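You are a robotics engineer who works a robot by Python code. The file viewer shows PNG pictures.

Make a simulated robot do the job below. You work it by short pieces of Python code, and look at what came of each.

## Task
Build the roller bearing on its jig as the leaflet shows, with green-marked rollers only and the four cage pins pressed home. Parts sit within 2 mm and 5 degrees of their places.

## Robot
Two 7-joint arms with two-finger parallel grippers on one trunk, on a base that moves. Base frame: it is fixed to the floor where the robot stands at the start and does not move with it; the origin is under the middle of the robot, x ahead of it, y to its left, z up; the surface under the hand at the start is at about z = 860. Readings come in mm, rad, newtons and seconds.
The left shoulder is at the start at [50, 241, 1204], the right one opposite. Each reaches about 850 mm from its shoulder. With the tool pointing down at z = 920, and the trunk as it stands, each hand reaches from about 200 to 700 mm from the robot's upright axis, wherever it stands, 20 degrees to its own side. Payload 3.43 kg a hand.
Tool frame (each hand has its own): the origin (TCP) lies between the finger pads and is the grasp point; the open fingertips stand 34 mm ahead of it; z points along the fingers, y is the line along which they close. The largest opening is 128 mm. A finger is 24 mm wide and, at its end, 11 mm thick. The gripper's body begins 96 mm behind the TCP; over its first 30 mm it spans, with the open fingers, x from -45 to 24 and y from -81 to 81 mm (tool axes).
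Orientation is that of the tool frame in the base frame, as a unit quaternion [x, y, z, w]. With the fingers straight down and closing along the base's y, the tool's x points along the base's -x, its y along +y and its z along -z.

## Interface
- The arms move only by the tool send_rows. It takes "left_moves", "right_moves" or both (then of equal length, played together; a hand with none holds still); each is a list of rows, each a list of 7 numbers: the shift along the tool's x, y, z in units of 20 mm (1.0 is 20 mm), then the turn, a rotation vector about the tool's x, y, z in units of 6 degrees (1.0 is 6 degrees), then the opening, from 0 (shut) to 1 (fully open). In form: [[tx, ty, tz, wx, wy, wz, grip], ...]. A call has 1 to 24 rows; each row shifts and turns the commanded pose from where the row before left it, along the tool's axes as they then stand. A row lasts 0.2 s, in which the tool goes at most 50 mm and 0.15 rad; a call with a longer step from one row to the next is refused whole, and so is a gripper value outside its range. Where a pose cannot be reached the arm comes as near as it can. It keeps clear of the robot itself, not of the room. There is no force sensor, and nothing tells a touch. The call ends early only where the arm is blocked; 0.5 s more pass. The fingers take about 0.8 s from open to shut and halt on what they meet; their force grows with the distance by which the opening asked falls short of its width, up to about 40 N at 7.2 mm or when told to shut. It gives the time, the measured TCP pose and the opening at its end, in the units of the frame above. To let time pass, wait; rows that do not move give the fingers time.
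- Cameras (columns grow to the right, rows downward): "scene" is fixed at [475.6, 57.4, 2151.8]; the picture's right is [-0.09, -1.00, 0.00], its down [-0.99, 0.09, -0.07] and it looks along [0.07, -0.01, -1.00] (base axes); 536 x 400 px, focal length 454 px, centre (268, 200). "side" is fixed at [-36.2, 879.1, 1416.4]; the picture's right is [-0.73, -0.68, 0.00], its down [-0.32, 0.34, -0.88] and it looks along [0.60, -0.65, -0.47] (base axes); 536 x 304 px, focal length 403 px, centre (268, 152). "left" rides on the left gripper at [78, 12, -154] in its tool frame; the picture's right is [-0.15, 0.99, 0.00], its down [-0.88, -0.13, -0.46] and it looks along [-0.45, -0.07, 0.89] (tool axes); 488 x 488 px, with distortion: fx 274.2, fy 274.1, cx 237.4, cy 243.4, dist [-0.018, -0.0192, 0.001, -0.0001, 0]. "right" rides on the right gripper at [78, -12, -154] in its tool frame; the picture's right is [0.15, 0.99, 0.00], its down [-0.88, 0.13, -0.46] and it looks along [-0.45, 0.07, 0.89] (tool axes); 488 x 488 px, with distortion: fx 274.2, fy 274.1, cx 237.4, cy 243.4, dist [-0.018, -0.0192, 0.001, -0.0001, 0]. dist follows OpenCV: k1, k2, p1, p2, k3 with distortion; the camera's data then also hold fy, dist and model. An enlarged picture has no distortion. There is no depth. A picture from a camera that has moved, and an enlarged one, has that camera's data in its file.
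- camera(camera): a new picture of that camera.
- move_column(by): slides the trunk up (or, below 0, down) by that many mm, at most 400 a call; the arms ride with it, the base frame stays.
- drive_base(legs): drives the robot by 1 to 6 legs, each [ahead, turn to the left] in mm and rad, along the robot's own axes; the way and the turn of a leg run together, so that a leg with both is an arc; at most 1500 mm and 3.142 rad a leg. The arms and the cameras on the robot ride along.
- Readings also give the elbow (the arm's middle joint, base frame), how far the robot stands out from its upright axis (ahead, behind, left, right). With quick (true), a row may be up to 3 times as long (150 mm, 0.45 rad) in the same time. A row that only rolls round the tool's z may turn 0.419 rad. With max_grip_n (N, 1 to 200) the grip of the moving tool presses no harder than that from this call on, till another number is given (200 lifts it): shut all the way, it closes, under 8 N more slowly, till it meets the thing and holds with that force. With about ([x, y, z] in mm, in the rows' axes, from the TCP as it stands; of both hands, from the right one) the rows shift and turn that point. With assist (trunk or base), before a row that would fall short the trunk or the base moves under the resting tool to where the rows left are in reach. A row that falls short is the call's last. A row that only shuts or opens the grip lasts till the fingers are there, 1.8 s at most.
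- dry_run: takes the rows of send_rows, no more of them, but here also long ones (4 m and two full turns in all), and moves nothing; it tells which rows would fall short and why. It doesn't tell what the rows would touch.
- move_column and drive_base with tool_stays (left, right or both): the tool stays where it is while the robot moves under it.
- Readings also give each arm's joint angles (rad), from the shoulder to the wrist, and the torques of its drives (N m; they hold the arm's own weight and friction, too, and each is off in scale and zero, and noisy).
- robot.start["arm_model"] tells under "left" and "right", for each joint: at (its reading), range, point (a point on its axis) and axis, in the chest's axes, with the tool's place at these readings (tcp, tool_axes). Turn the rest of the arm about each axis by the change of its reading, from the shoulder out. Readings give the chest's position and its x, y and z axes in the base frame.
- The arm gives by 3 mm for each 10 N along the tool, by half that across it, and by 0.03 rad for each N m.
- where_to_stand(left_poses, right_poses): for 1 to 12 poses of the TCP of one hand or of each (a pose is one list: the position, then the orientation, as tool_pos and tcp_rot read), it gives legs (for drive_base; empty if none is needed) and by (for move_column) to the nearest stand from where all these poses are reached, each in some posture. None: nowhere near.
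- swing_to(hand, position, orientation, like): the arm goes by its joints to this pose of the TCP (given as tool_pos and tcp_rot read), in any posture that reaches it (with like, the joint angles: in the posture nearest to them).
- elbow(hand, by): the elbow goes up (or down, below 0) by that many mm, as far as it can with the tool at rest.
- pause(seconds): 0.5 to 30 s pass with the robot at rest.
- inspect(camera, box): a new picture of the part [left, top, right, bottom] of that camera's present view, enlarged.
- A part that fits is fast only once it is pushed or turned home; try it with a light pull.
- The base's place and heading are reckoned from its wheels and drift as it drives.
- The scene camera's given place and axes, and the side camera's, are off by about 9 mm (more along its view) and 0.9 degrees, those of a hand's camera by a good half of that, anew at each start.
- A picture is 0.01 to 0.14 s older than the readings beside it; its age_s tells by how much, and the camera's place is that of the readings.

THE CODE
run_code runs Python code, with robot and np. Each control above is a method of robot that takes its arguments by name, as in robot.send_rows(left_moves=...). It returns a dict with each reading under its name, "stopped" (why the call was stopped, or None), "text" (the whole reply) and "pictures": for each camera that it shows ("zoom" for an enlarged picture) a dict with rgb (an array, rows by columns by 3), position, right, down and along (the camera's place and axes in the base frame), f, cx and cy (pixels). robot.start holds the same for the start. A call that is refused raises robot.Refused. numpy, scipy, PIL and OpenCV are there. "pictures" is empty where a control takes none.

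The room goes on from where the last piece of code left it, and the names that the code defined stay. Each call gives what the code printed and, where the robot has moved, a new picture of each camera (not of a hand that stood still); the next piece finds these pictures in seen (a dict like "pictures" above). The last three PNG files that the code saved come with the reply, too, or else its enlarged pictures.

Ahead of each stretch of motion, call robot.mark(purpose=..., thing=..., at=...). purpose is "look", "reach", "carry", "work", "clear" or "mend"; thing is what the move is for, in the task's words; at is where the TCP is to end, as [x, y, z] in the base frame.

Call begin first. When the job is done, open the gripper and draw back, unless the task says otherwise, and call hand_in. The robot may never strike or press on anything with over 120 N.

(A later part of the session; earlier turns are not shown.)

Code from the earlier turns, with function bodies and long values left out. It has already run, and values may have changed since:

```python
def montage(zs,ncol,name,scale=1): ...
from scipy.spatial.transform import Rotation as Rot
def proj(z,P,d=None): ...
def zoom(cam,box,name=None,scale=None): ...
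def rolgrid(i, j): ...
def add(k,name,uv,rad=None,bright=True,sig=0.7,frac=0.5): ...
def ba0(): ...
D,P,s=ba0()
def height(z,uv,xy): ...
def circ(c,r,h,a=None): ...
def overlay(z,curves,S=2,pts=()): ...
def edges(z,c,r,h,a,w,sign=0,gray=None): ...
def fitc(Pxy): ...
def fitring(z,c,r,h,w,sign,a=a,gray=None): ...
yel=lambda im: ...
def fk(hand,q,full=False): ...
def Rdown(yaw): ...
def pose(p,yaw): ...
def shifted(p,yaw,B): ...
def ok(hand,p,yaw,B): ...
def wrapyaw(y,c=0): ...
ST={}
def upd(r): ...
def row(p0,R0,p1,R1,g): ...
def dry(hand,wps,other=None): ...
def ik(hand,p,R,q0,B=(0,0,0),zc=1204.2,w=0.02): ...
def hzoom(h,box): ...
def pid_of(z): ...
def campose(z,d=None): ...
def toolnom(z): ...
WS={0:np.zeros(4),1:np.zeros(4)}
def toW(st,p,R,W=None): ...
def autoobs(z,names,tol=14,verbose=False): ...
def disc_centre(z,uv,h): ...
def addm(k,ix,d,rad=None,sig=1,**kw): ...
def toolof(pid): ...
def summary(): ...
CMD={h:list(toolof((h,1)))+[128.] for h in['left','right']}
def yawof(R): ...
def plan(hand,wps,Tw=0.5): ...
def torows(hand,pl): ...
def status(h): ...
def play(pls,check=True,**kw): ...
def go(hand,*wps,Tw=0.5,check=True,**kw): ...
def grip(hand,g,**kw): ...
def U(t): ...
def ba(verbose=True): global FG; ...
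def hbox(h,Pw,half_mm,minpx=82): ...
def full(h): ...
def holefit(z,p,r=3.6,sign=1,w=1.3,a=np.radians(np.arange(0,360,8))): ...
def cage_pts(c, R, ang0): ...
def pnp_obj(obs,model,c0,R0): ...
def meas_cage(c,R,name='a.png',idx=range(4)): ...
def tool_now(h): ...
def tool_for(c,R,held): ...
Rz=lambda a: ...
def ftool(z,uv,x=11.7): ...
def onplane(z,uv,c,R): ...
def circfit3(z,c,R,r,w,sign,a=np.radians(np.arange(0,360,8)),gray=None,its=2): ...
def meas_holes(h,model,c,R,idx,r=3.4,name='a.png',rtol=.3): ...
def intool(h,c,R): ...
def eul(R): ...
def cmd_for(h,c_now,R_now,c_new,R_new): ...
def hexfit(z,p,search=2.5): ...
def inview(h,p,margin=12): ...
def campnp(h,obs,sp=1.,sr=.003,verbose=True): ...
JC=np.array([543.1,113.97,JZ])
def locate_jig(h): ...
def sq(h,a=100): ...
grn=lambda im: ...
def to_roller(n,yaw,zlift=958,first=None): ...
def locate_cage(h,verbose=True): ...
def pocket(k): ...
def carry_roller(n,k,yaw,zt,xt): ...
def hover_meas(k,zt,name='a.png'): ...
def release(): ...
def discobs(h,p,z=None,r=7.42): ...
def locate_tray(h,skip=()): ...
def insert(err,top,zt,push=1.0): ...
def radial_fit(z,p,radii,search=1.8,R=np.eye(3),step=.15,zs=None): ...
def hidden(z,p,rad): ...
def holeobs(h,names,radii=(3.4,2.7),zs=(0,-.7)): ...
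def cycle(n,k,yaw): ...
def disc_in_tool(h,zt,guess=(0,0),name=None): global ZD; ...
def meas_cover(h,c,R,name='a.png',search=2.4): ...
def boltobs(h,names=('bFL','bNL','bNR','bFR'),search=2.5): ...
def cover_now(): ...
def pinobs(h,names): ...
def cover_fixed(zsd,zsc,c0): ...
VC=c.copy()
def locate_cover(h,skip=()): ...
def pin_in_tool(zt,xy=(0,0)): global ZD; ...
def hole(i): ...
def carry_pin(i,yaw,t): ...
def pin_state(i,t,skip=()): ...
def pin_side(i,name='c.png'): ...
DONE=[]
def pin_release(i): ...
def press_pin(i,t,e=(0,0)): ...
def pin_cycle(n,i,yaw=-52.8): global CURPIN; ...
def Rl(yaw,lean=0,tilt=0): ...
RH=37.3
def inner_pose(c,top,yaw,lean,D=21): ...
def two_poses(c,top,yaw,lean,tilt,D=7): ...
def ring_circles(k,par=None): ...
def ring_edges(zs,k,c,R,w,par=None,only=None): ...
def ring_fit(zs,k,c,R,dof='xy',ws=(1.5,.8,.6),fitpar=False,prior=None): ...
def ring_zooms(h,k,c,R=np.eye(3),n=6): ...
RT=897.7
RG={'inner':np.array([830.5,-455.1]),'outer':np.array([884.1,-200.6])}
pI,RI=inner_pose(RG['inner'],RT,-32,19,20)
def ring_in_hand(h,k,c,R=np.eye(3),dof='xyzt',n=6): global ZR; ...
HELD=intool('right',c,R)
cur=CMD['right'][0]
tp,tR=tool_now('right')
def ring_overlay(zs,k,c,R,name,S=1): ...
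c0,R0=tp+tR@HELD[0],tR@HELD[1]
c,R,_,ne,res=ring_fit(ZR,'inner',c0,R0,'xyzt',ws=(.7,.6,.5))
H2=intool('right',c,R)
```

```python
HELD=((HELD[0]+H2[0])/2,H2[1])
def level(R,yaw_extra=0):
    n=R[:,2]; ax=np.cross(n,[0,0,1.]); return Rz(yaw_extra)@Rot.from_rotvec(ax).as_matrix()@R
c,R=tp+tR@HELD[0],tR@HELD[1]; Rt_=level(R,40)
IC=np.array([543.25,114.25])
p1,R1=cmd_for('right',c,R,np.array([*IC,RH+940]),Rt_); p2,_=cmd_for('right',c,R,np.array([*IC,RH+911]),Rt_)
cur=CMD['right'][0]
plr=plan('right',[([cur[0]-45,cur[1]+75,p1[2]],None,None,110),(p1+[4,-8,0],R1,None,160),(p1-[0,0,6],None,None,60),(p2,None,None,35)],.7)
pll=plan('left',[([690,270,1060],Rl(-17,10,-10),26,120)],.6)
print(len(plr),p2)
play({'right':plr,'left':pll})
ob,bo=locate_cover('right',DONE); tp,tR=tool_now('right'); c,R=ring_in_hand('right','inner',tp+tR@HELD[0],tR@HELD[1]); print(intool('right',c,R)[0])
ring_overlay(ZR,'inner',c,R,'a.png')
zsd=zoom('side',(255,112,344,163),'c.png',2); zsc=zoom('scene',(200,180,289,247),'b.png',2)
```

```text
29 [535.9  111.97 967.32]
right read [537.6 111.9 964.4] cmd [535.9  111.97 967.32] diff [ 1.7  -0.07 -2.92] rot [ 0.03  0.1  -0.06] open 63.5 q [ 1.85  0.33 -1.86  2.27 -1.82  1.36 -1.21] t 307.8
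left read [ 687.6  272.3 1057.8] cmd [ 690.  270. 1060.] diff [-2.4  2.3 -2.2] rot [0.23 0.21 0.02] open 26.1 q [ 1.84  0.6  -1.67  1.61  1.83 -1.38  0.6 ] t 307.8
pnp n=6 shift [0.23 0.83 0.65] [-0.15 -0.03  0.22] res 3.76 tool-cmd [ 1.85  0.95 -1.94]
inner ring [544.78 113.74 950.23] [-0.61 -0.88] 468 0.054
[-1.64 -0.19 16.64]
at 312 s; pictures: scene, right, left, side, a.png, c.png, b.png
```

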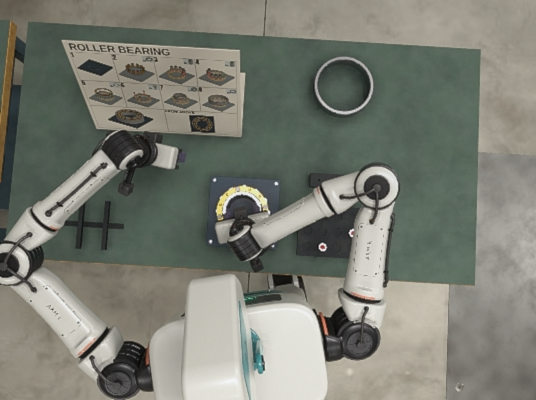

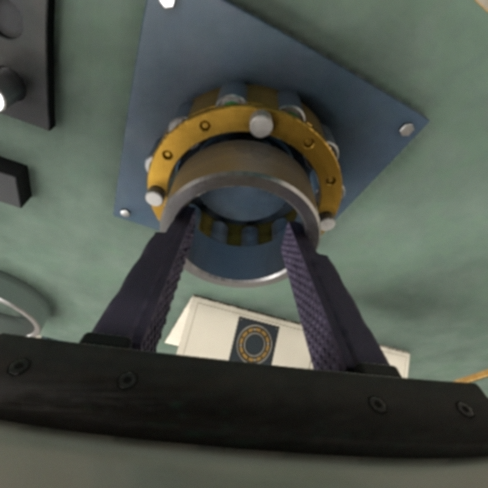

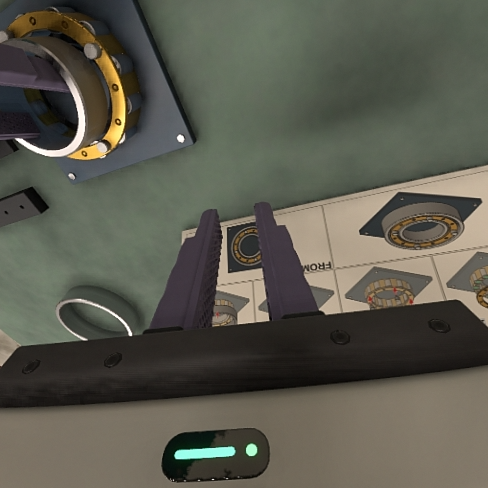

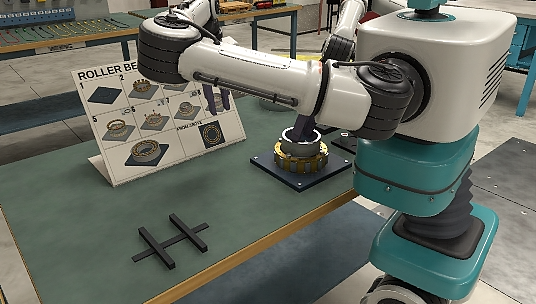

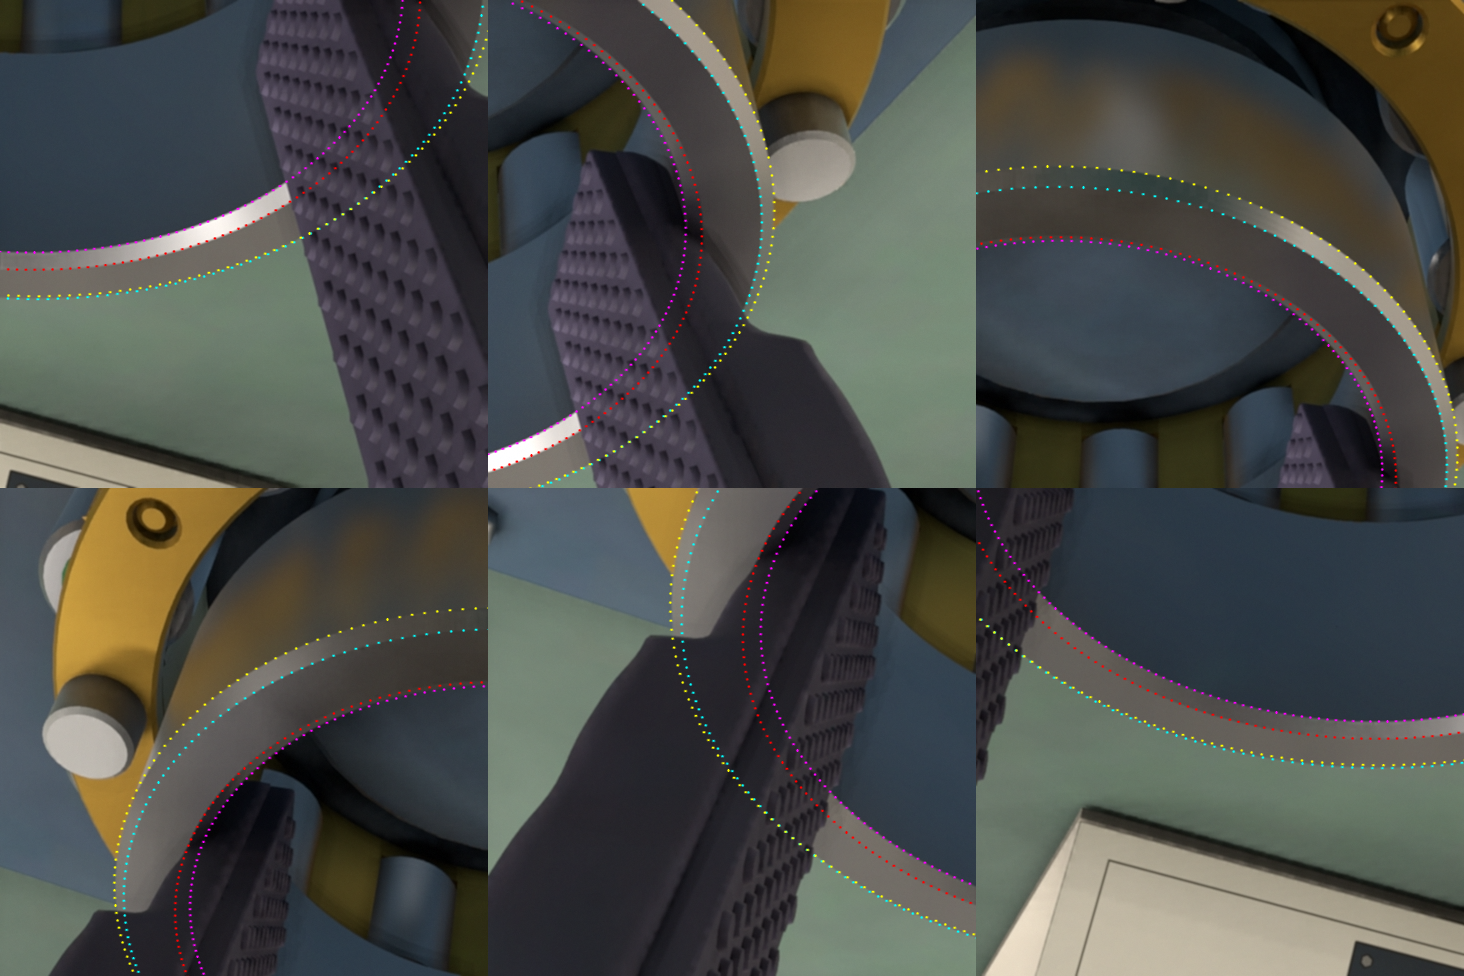

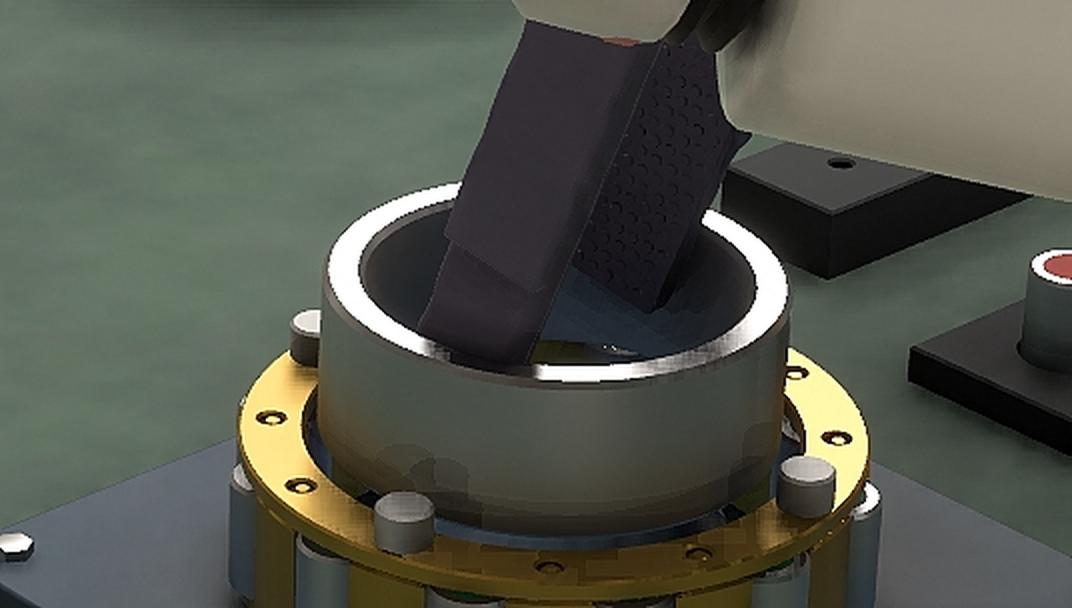

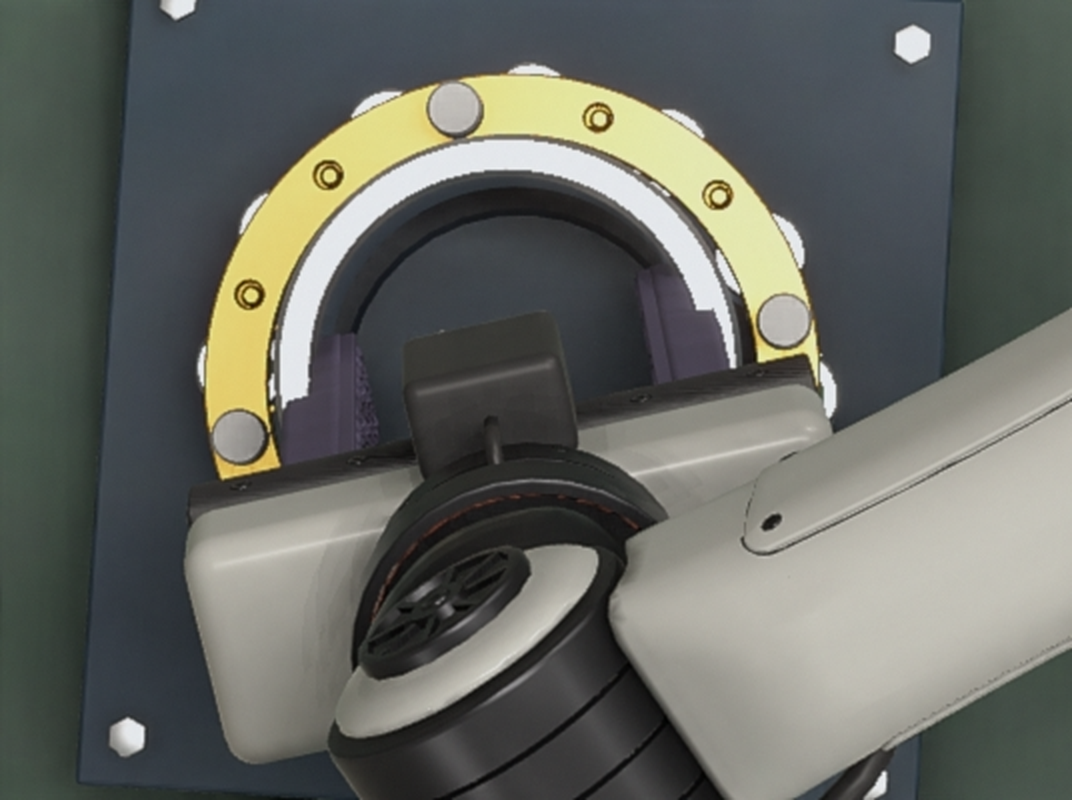

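```python
for i in range(4): P['h%d'%i]=np.r_[hole(i)[:2],VC[2]+8.9]
ZRr=list(ZR)
ob=[o for o in ob+bo]; print([(o[1],(proj(o[0],P[o[1]])[0]-o[2]).round(1)) for o in ob])
obl,bol=locate_cover('left',DONE); print([(o[1],(proj(o[0],P[o[1]])[0]-o[2]).round(1)) for o in obl+bol])
ZRl=ring_zooms('left','inner',c,R,4)
for nm,zs in [('fixed',[zsd,zsc]),('fixed+left',[zsd,zsc]+ZRl),('all',[zsd,zsc]+ZRl+ZRr)]:
    c1,R1,_,ne,res=ring_fit(zs,'inner',c,R,'xyzt',ws=(1.5,1.0,.8,.6)); print(nm,c1,eul(R1)[:2],ne,round(res,3),'bottom',c1-RH*R1[:,2])
ring_overlay([zsd,zsc]+ZRl[:4],'inner',c1,R1,'a.png')
```

```text
[('w4', array([ 0.3, -0.2])), ('w5', array([ 0.7, -1.2])), ('w7', array([-0.4,  1.2])), ('w8', array([-0.2,  0.2])), ('bNL', array([-7.5,  5.7])), ('bFR', array([ 0.1, -3.9]))]
pnp n=7 shift [0.41 0.55 0.65] [-0.05 -0.05  0.06] res 0.45 tool-cmd [-2.34  2.16 -1.32]
[('w1', array([-0. , -0.4])), ('w2', array([-0.2,  0.2])), ('w4', array([ 0.3, -0.1])), ('w5', array([-0.2, -0.1])), ('w11', array([0.3, 0.3])), ('bFL', array([0.1, 0.1])), ('bFR', array([-0.8,  0.7]))]
fixed [544.47 113.88 949.63] [-0.43 -0.92] 631 0.101 bottom [545.11 114.06 912.34]
fixed+left [544.33 113.73 950.09] [-0.68 -1.31] 970 0.093 bottom [545.26 113.94 912.8 ]
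all [544.36 113.74 950.15] [-0.77 -1.32] 1337 0.098 bottom [545.34 113.91 912.86]
at 316 s; pictures: a.png
```

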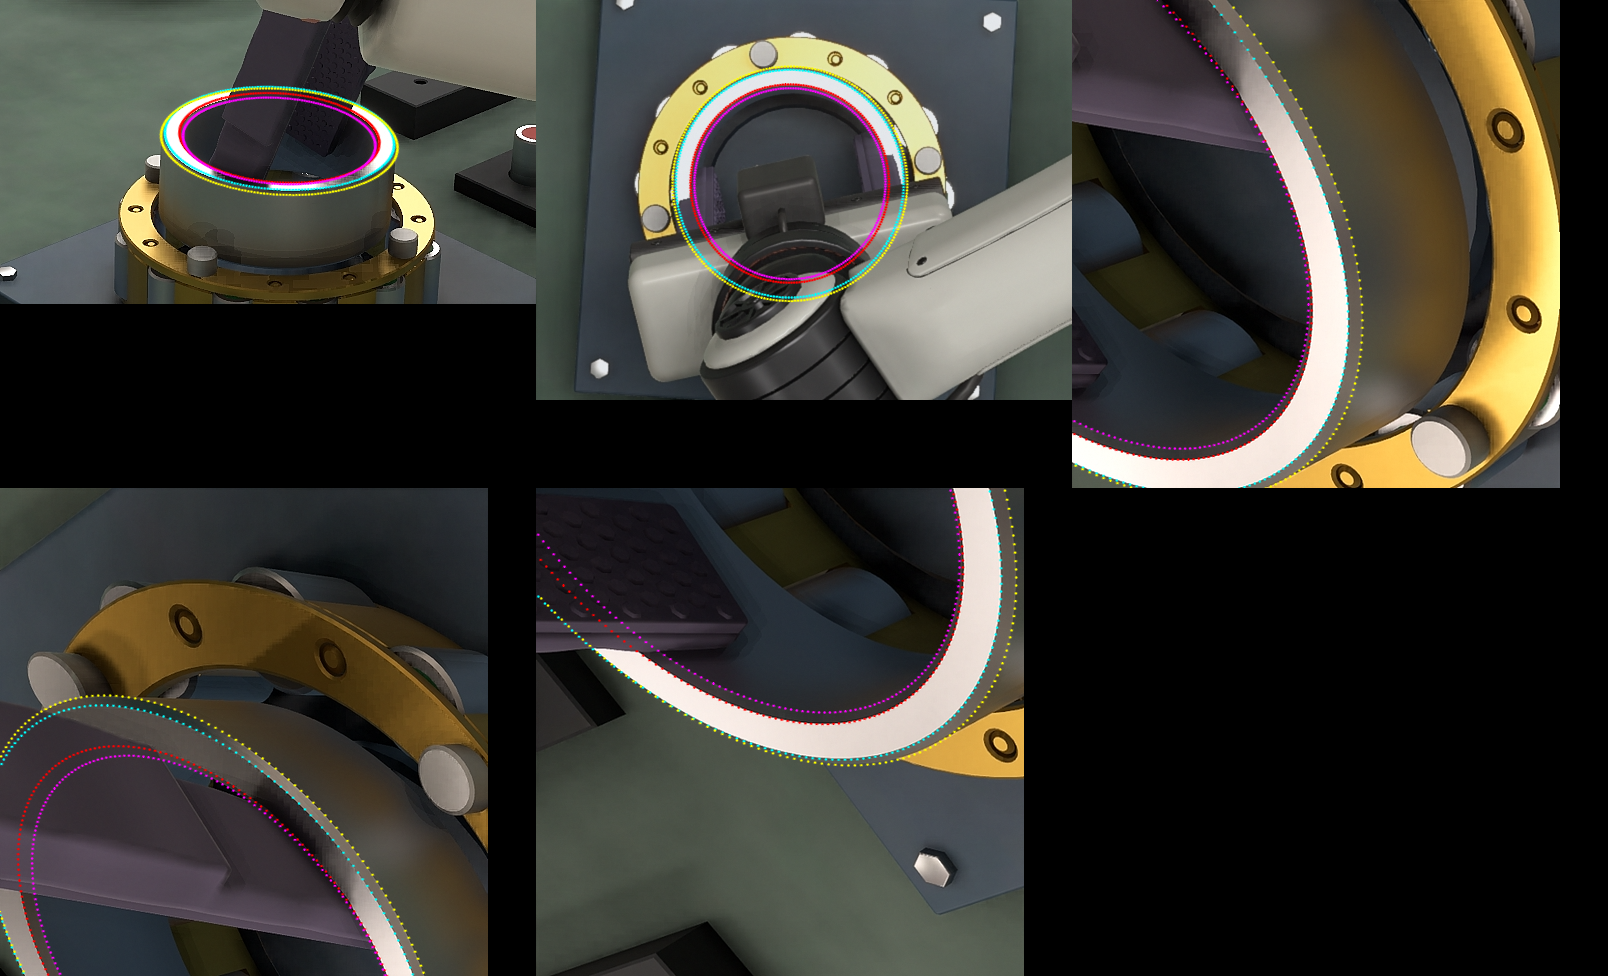

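```python
def ring_multi(k,c,R,hands=('left','right'),n=4,name='a.png',sidebox=(255,112,344,163),ws=(2.5,1.5,1.0,.8,.6)):
    global zsd,zsc
    zsd=zoom('side',sidebox,'c.png',2); zsc=zoom('scene',(200,180,289,247)); zs=[zsd,zsc]
    for h in hands:
        locate_cover(h,DONE); zs+=ring_zooms(h,k,c,R,n)
    c1,R1,_,ne,res=ring_fit(zs,k,c,R,'xyz',ws=ws[:2]); c1,R1,_,ne,res=ring_fit(zs,k,c1,R,'xyzt',ws=ws[1:])
    print(k,'top',c1,'bottom',c1-RH*R1[:,2],'tilt',np.degrees(R1[:2,2]),ne,round(res,3))
    if name: ring_overlay(zs[:6],k,c1,R1,name)
    return c1,R1
nrm=np.array([-.82,-.18,37.3]); nrm/=np.linalg.norm(nrm); R=Rot.from_rotvec(np.cross([0,0,1],nrm)).as_matrix(); c=np.array([544.4,113.8,950.0])
p1,R1=cmd_for('right',c,R,np.array([*IC,RH+907.8]),np.eye(3))
go('right',(p1,R1,None,10),Tw=.3)
c,R=ring_multi('inner',np.array([*IC,RH+907.8]),np.eye(3)); print(ST['right']['tau'])
```

```text
right read [538.2 114.3 959.7] cmd [535.13 112.51 962.61] diff [ 3.07  1.79 -2.91] rot [ 0.13 -0.   -0.19] open 63.6 q [ 1.83  0.32 -1.85  2.25 -1.81  1.36 -1.23] t 319.7
pnp n=6 shift [0.36 0.57 0.51] [-0.06 -0.05  0.07] res 0.73 tool-cmd [-2.39  2.17 -1.5 ]
pnp n=6 shift [ 0.23  0.47 -0.26] [-0.14 -0.    0.05] res 2.54 tool-cmd [ 3.03  1.88 -3.02]
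inner top [544.15 115.18 944.75] bottom [544.07 115.3  907.45] tilt [ 0.12 -0.19] 1555 0.12
[14.64  0.53  7.31 -0.93 -0.97  0.36 -0.06]
at 323 s; pictures: scene, right, side, c.png, a.png
```

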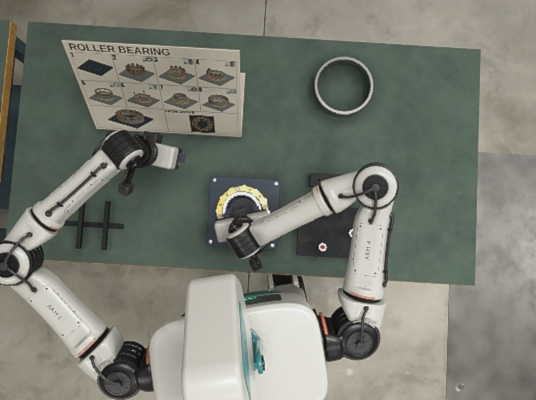

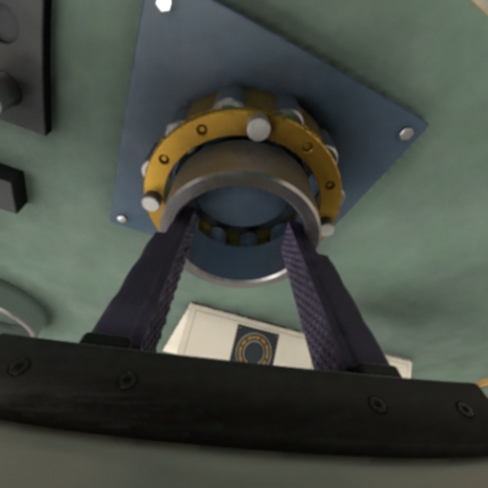

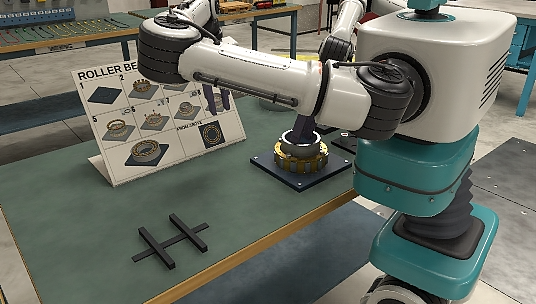

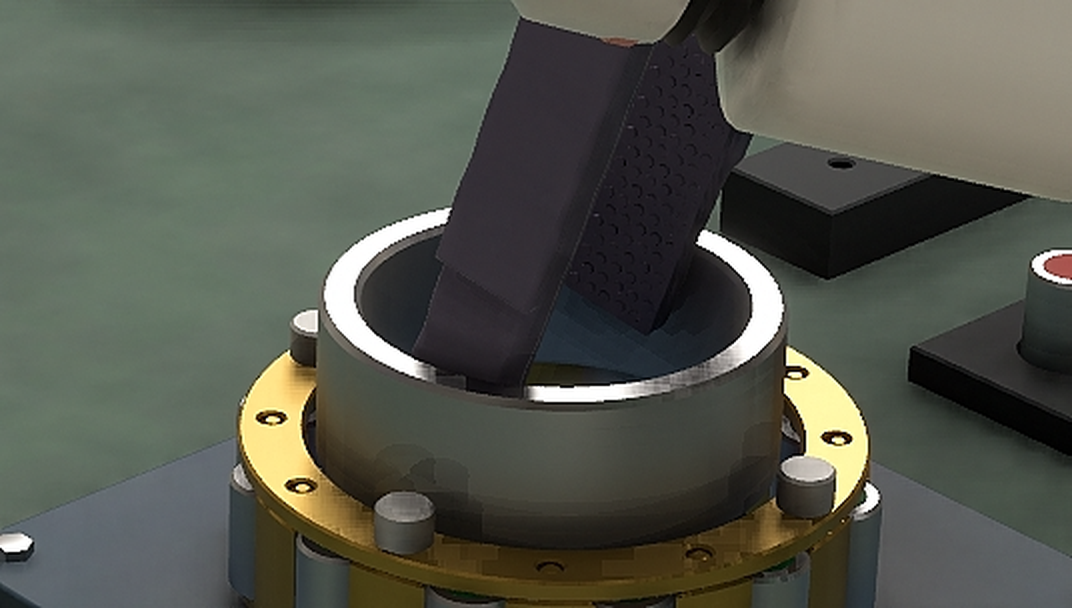

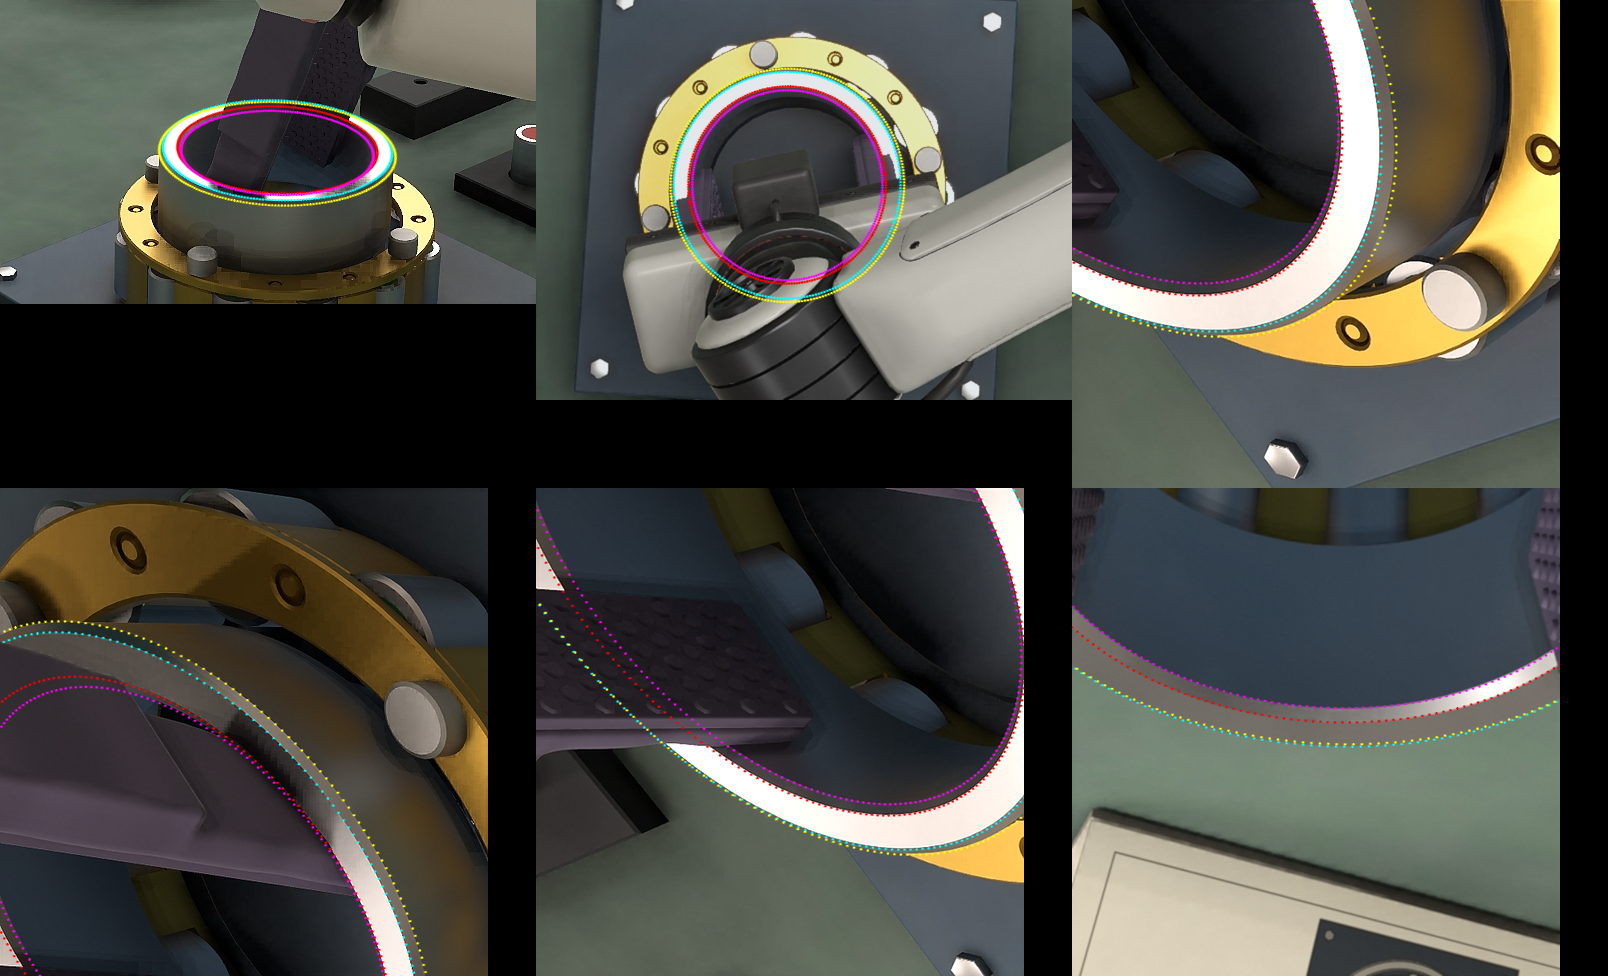

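```python
p0=CMD['right'][0].copy()
p1=p0+[-0.85,-1.0,0]
robot.mark(purpose='carry',thing='inner ring',at=list(p1+[3,2,-38]))
go('right',(p1+[0,0,-0.5],None,None,10),(p1+[0,0,-4],None,None,10))
full('left');full('right')
c,R=ring_multi('inner',c+[-0.85,-1,-4],R)
```

```text
right read [536.8 113.1 956.3] cmd [534.28 111.51 958.61] diff [ 2.52  1.59 -2.31] rot [-0.15  0.45 -0.12] open 63.6 q [ 1.84  0.32 -1.87  2.26 -1.81  1.34 -1.22] t 324.8
pnp n=6 shift [0.47 0.64 0.81] [-0.05 -0.04  0.08] res 0.53 tool-cmd [-2.3   2.36 -1.23]
pnp n=6 shift [-0.06 -0.51 -0.08] [ 0.13  0.08 -0.03] res 2.65 tool-cmd [ 2.26  1.14 -2.15]
inner top [542.9  113.41 941.21] bottom [543.13 113.56 903.91] tilt [-0.35 -0.23] 1390 0.095
at 329 s; pictures: scene, right, side, c.png, a.png
```

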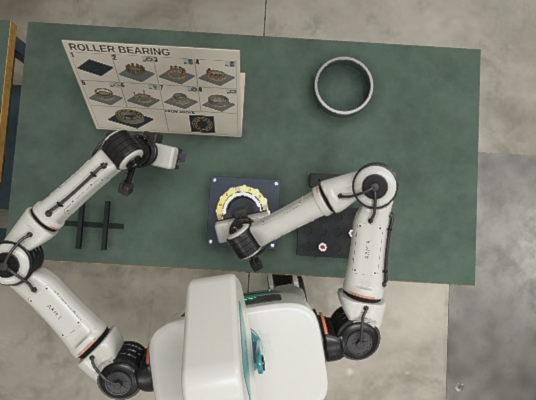

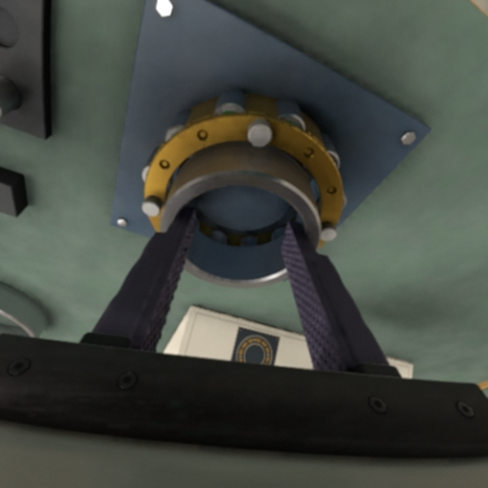

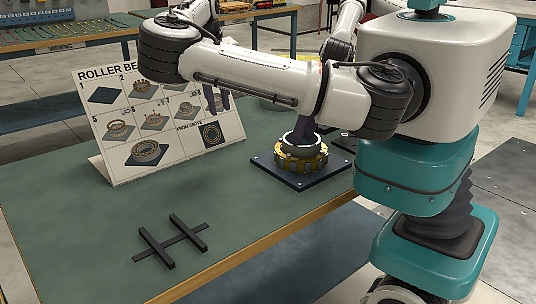

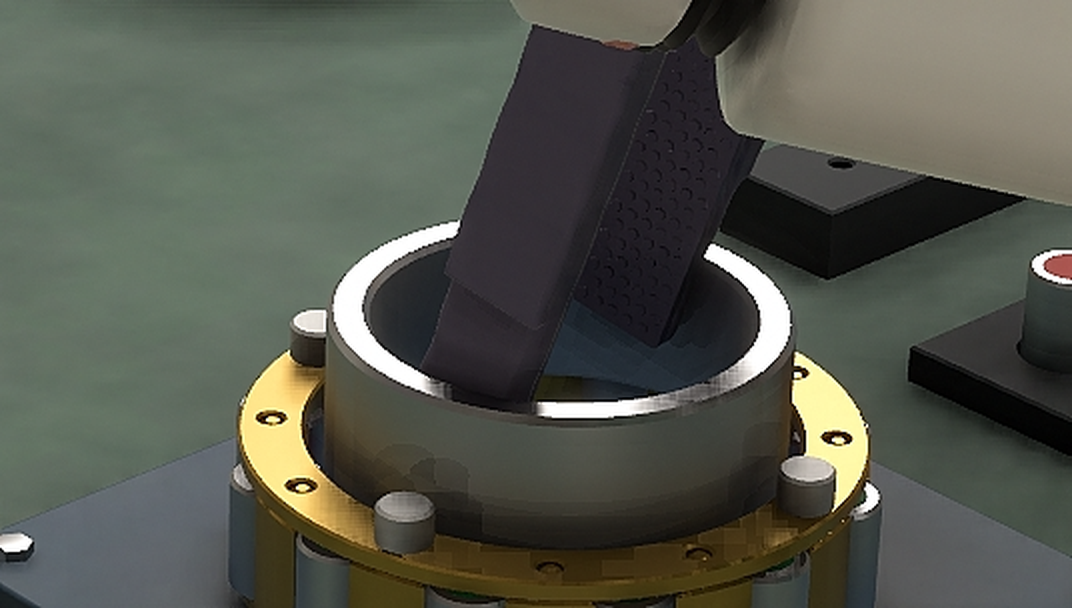

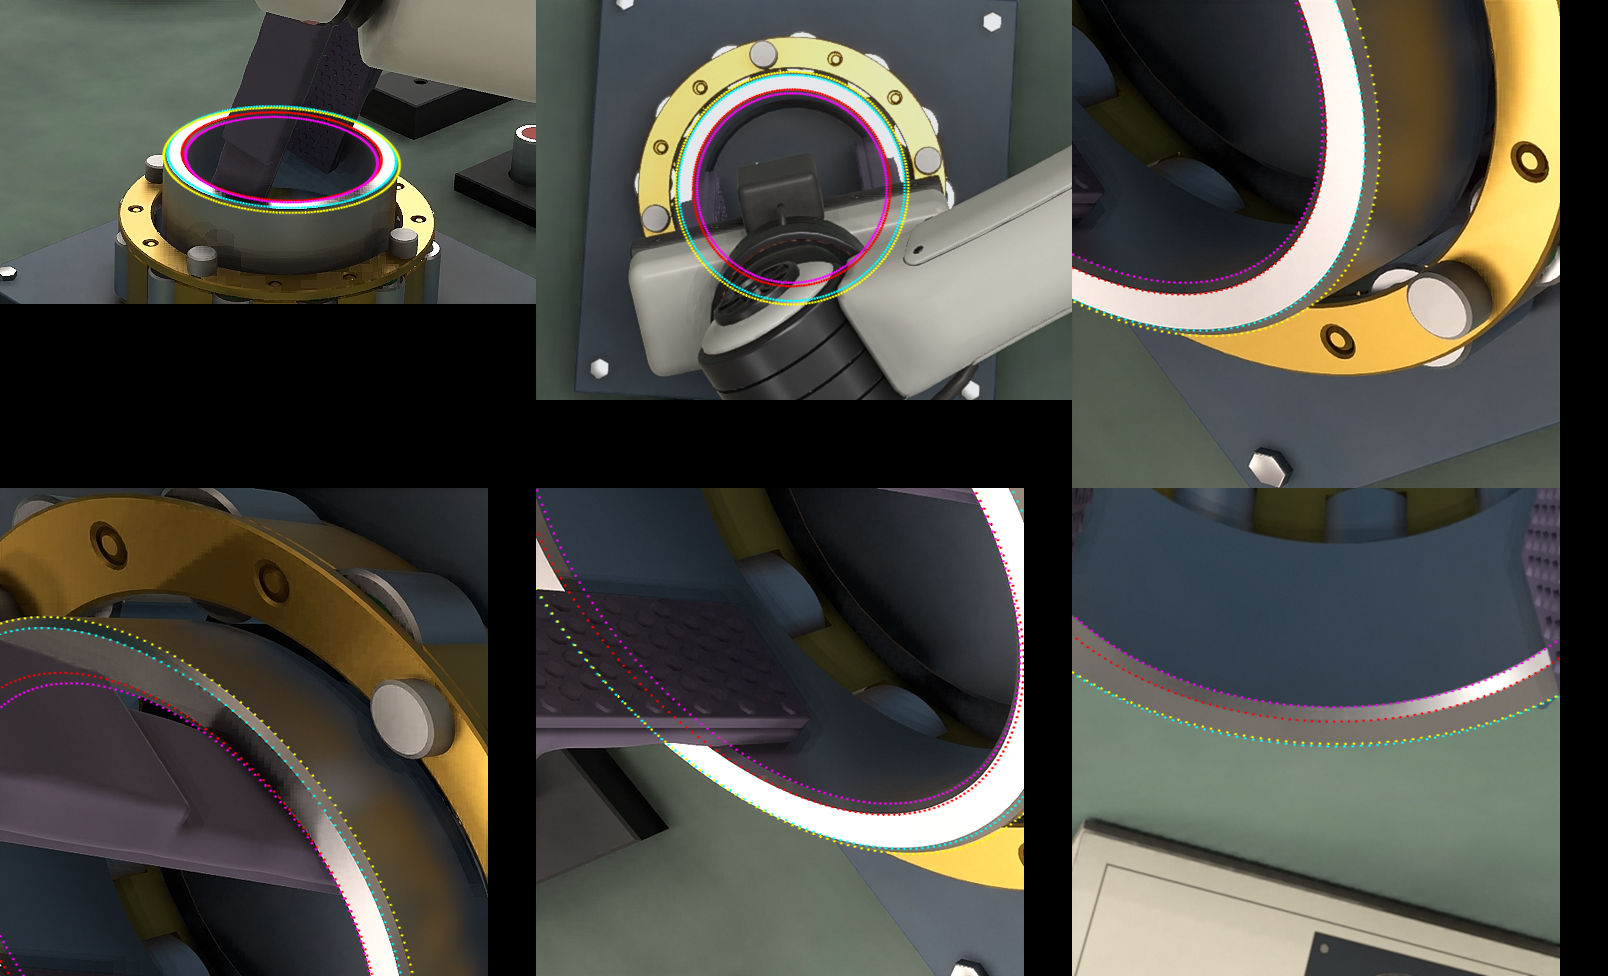

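```python
p0=CMD['right'][0].copy()
go('right',(p0+[0.25,0.5,-3],None,None,12),(p0+[0.3,0.6,-14],None,None,20))
full('left');full('right')
print(ST['right']['tau'])
c,R=ring_multi('inner',c+[0.3,0.6,-14],R)
```

```text
right read [536.  113.8 941.6] cmd [534.58 112.11 944.61] diff [ 1.42  1.69 -3.01] rot [ 0.12  0.11 -0.19] open 63.6 q [ 1.8   0.31 -1.9   2.25 -1.87  1.33 -1.2 ] t 333.0
[14.47  0.96  7.81 -0.99 -1.11  0.27 -0.05]
pnp n=8 shift [0.37 0.47 0.75] [-0.05 -0.07  0.06] res 0.61 tool-cmd [-2.38  2.28 -1.18]
pnp n=7 shift [0.3  1.18 0.58] [-0.12 -0.06  0.  ] res 2.16 tool-cmd [ 2.53  1.81 -1.65]
inner top [543.4  114.34 927.34] bottom [544.01 114.49 890.04] tilt [-0.93 -0.24] 1602 0.122
at 336 s; pictures: scene, right, side, c.png, a.png
```

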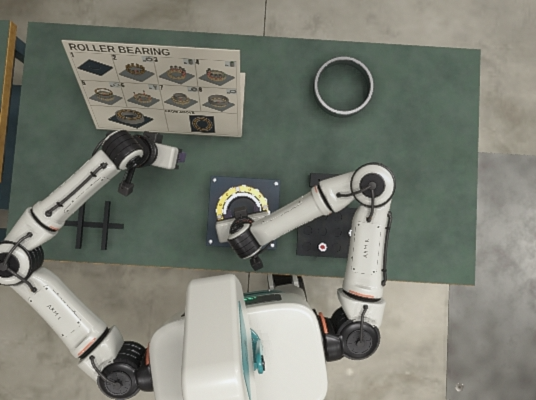

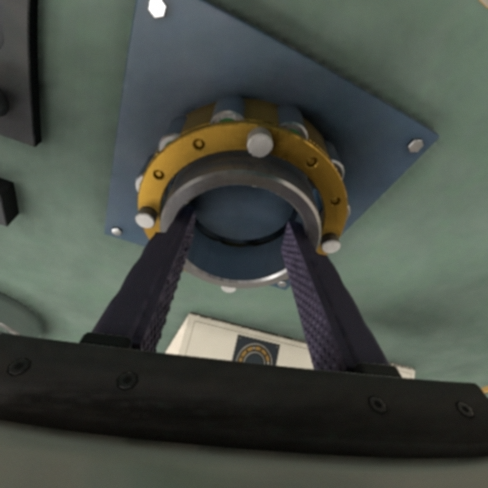

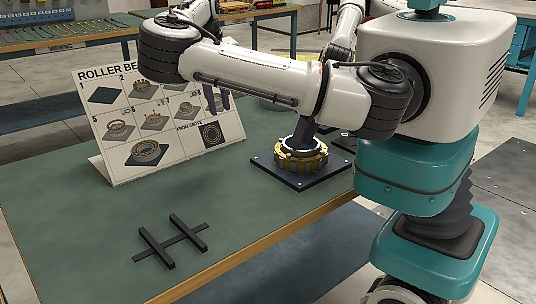

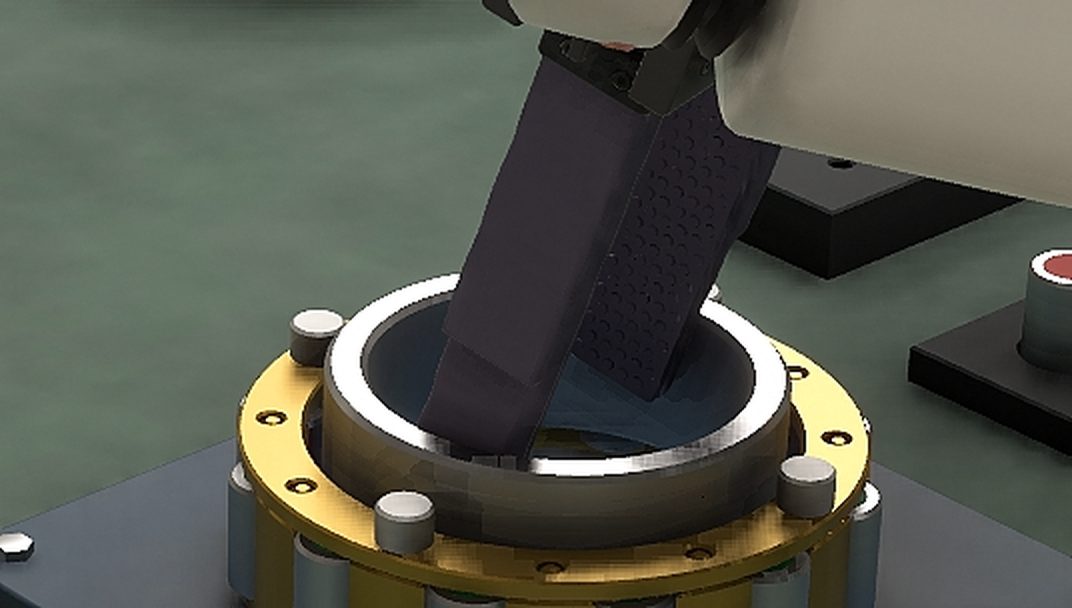

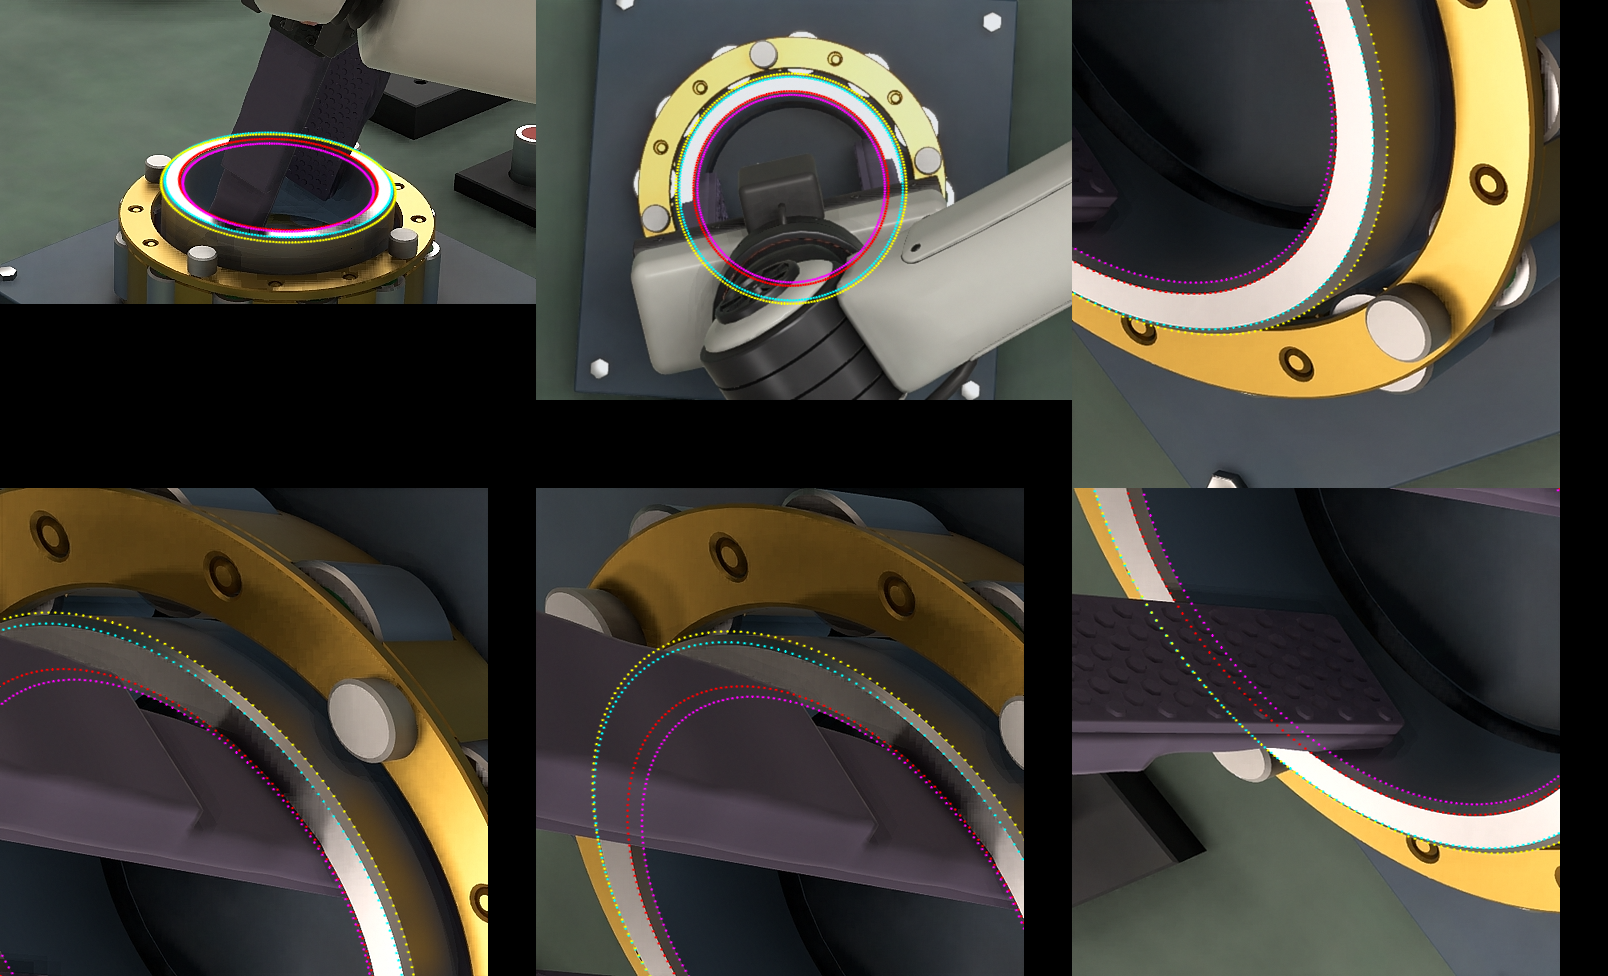

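```python
Rh=Rot.from_rotvec(Rot.from_matrix(R).as_rotvec()*0.35).as_matrix()
p1,R1=cmd_for('right',c,R,np.array([543.2,114.2,922.0]),Rh)
print(p1,CMD['right'][0])
go('right',(p1,R1,None,15),(p1+[0,0,-13.5],None,None,18))
full('left');full('right')
print(ST['right']['tau'])
c,R=ring_multi('inner',np.array([543.2,114.2,910.5]),np.eye(3),sidebox=(255,125,344,176))
```

```text
[534.56 112.02 939.37] [534.58 112.11 944.61]
right read [537.5 112.9 927.4] cmd [534.56 112.02 925.87] diff [2.94 0.88 1.53] rot [-0.04  0.18 -0.  ] open 63.6 q [ 1.77  0.31 -1.92  2.23 -1.89  1.32 -1.22] t 340.6
[11.99 -0.2   4.92 -0.1  -0.76  0.08 -0.05]
pnp n=8 shift [0.27 1.6  0.06] [-0.31 -0.04  0.1 ] res 3.13 tool-cmd [-3.02  3.02 -1.52]
pnp n=10 shift [ 0.84  1.16 -0.17] [-0.1  -0.04  0.01] res 1.79 tool-cmd [2.97 1.52 1.55]
inner top [543.53 114.22 912.  ] bottom [543.47 114.21 874.7 ] tilt [0.09 0.01] 1634 0.075
at 344 s; pictures: scene, right, side, c.png, a.png
```

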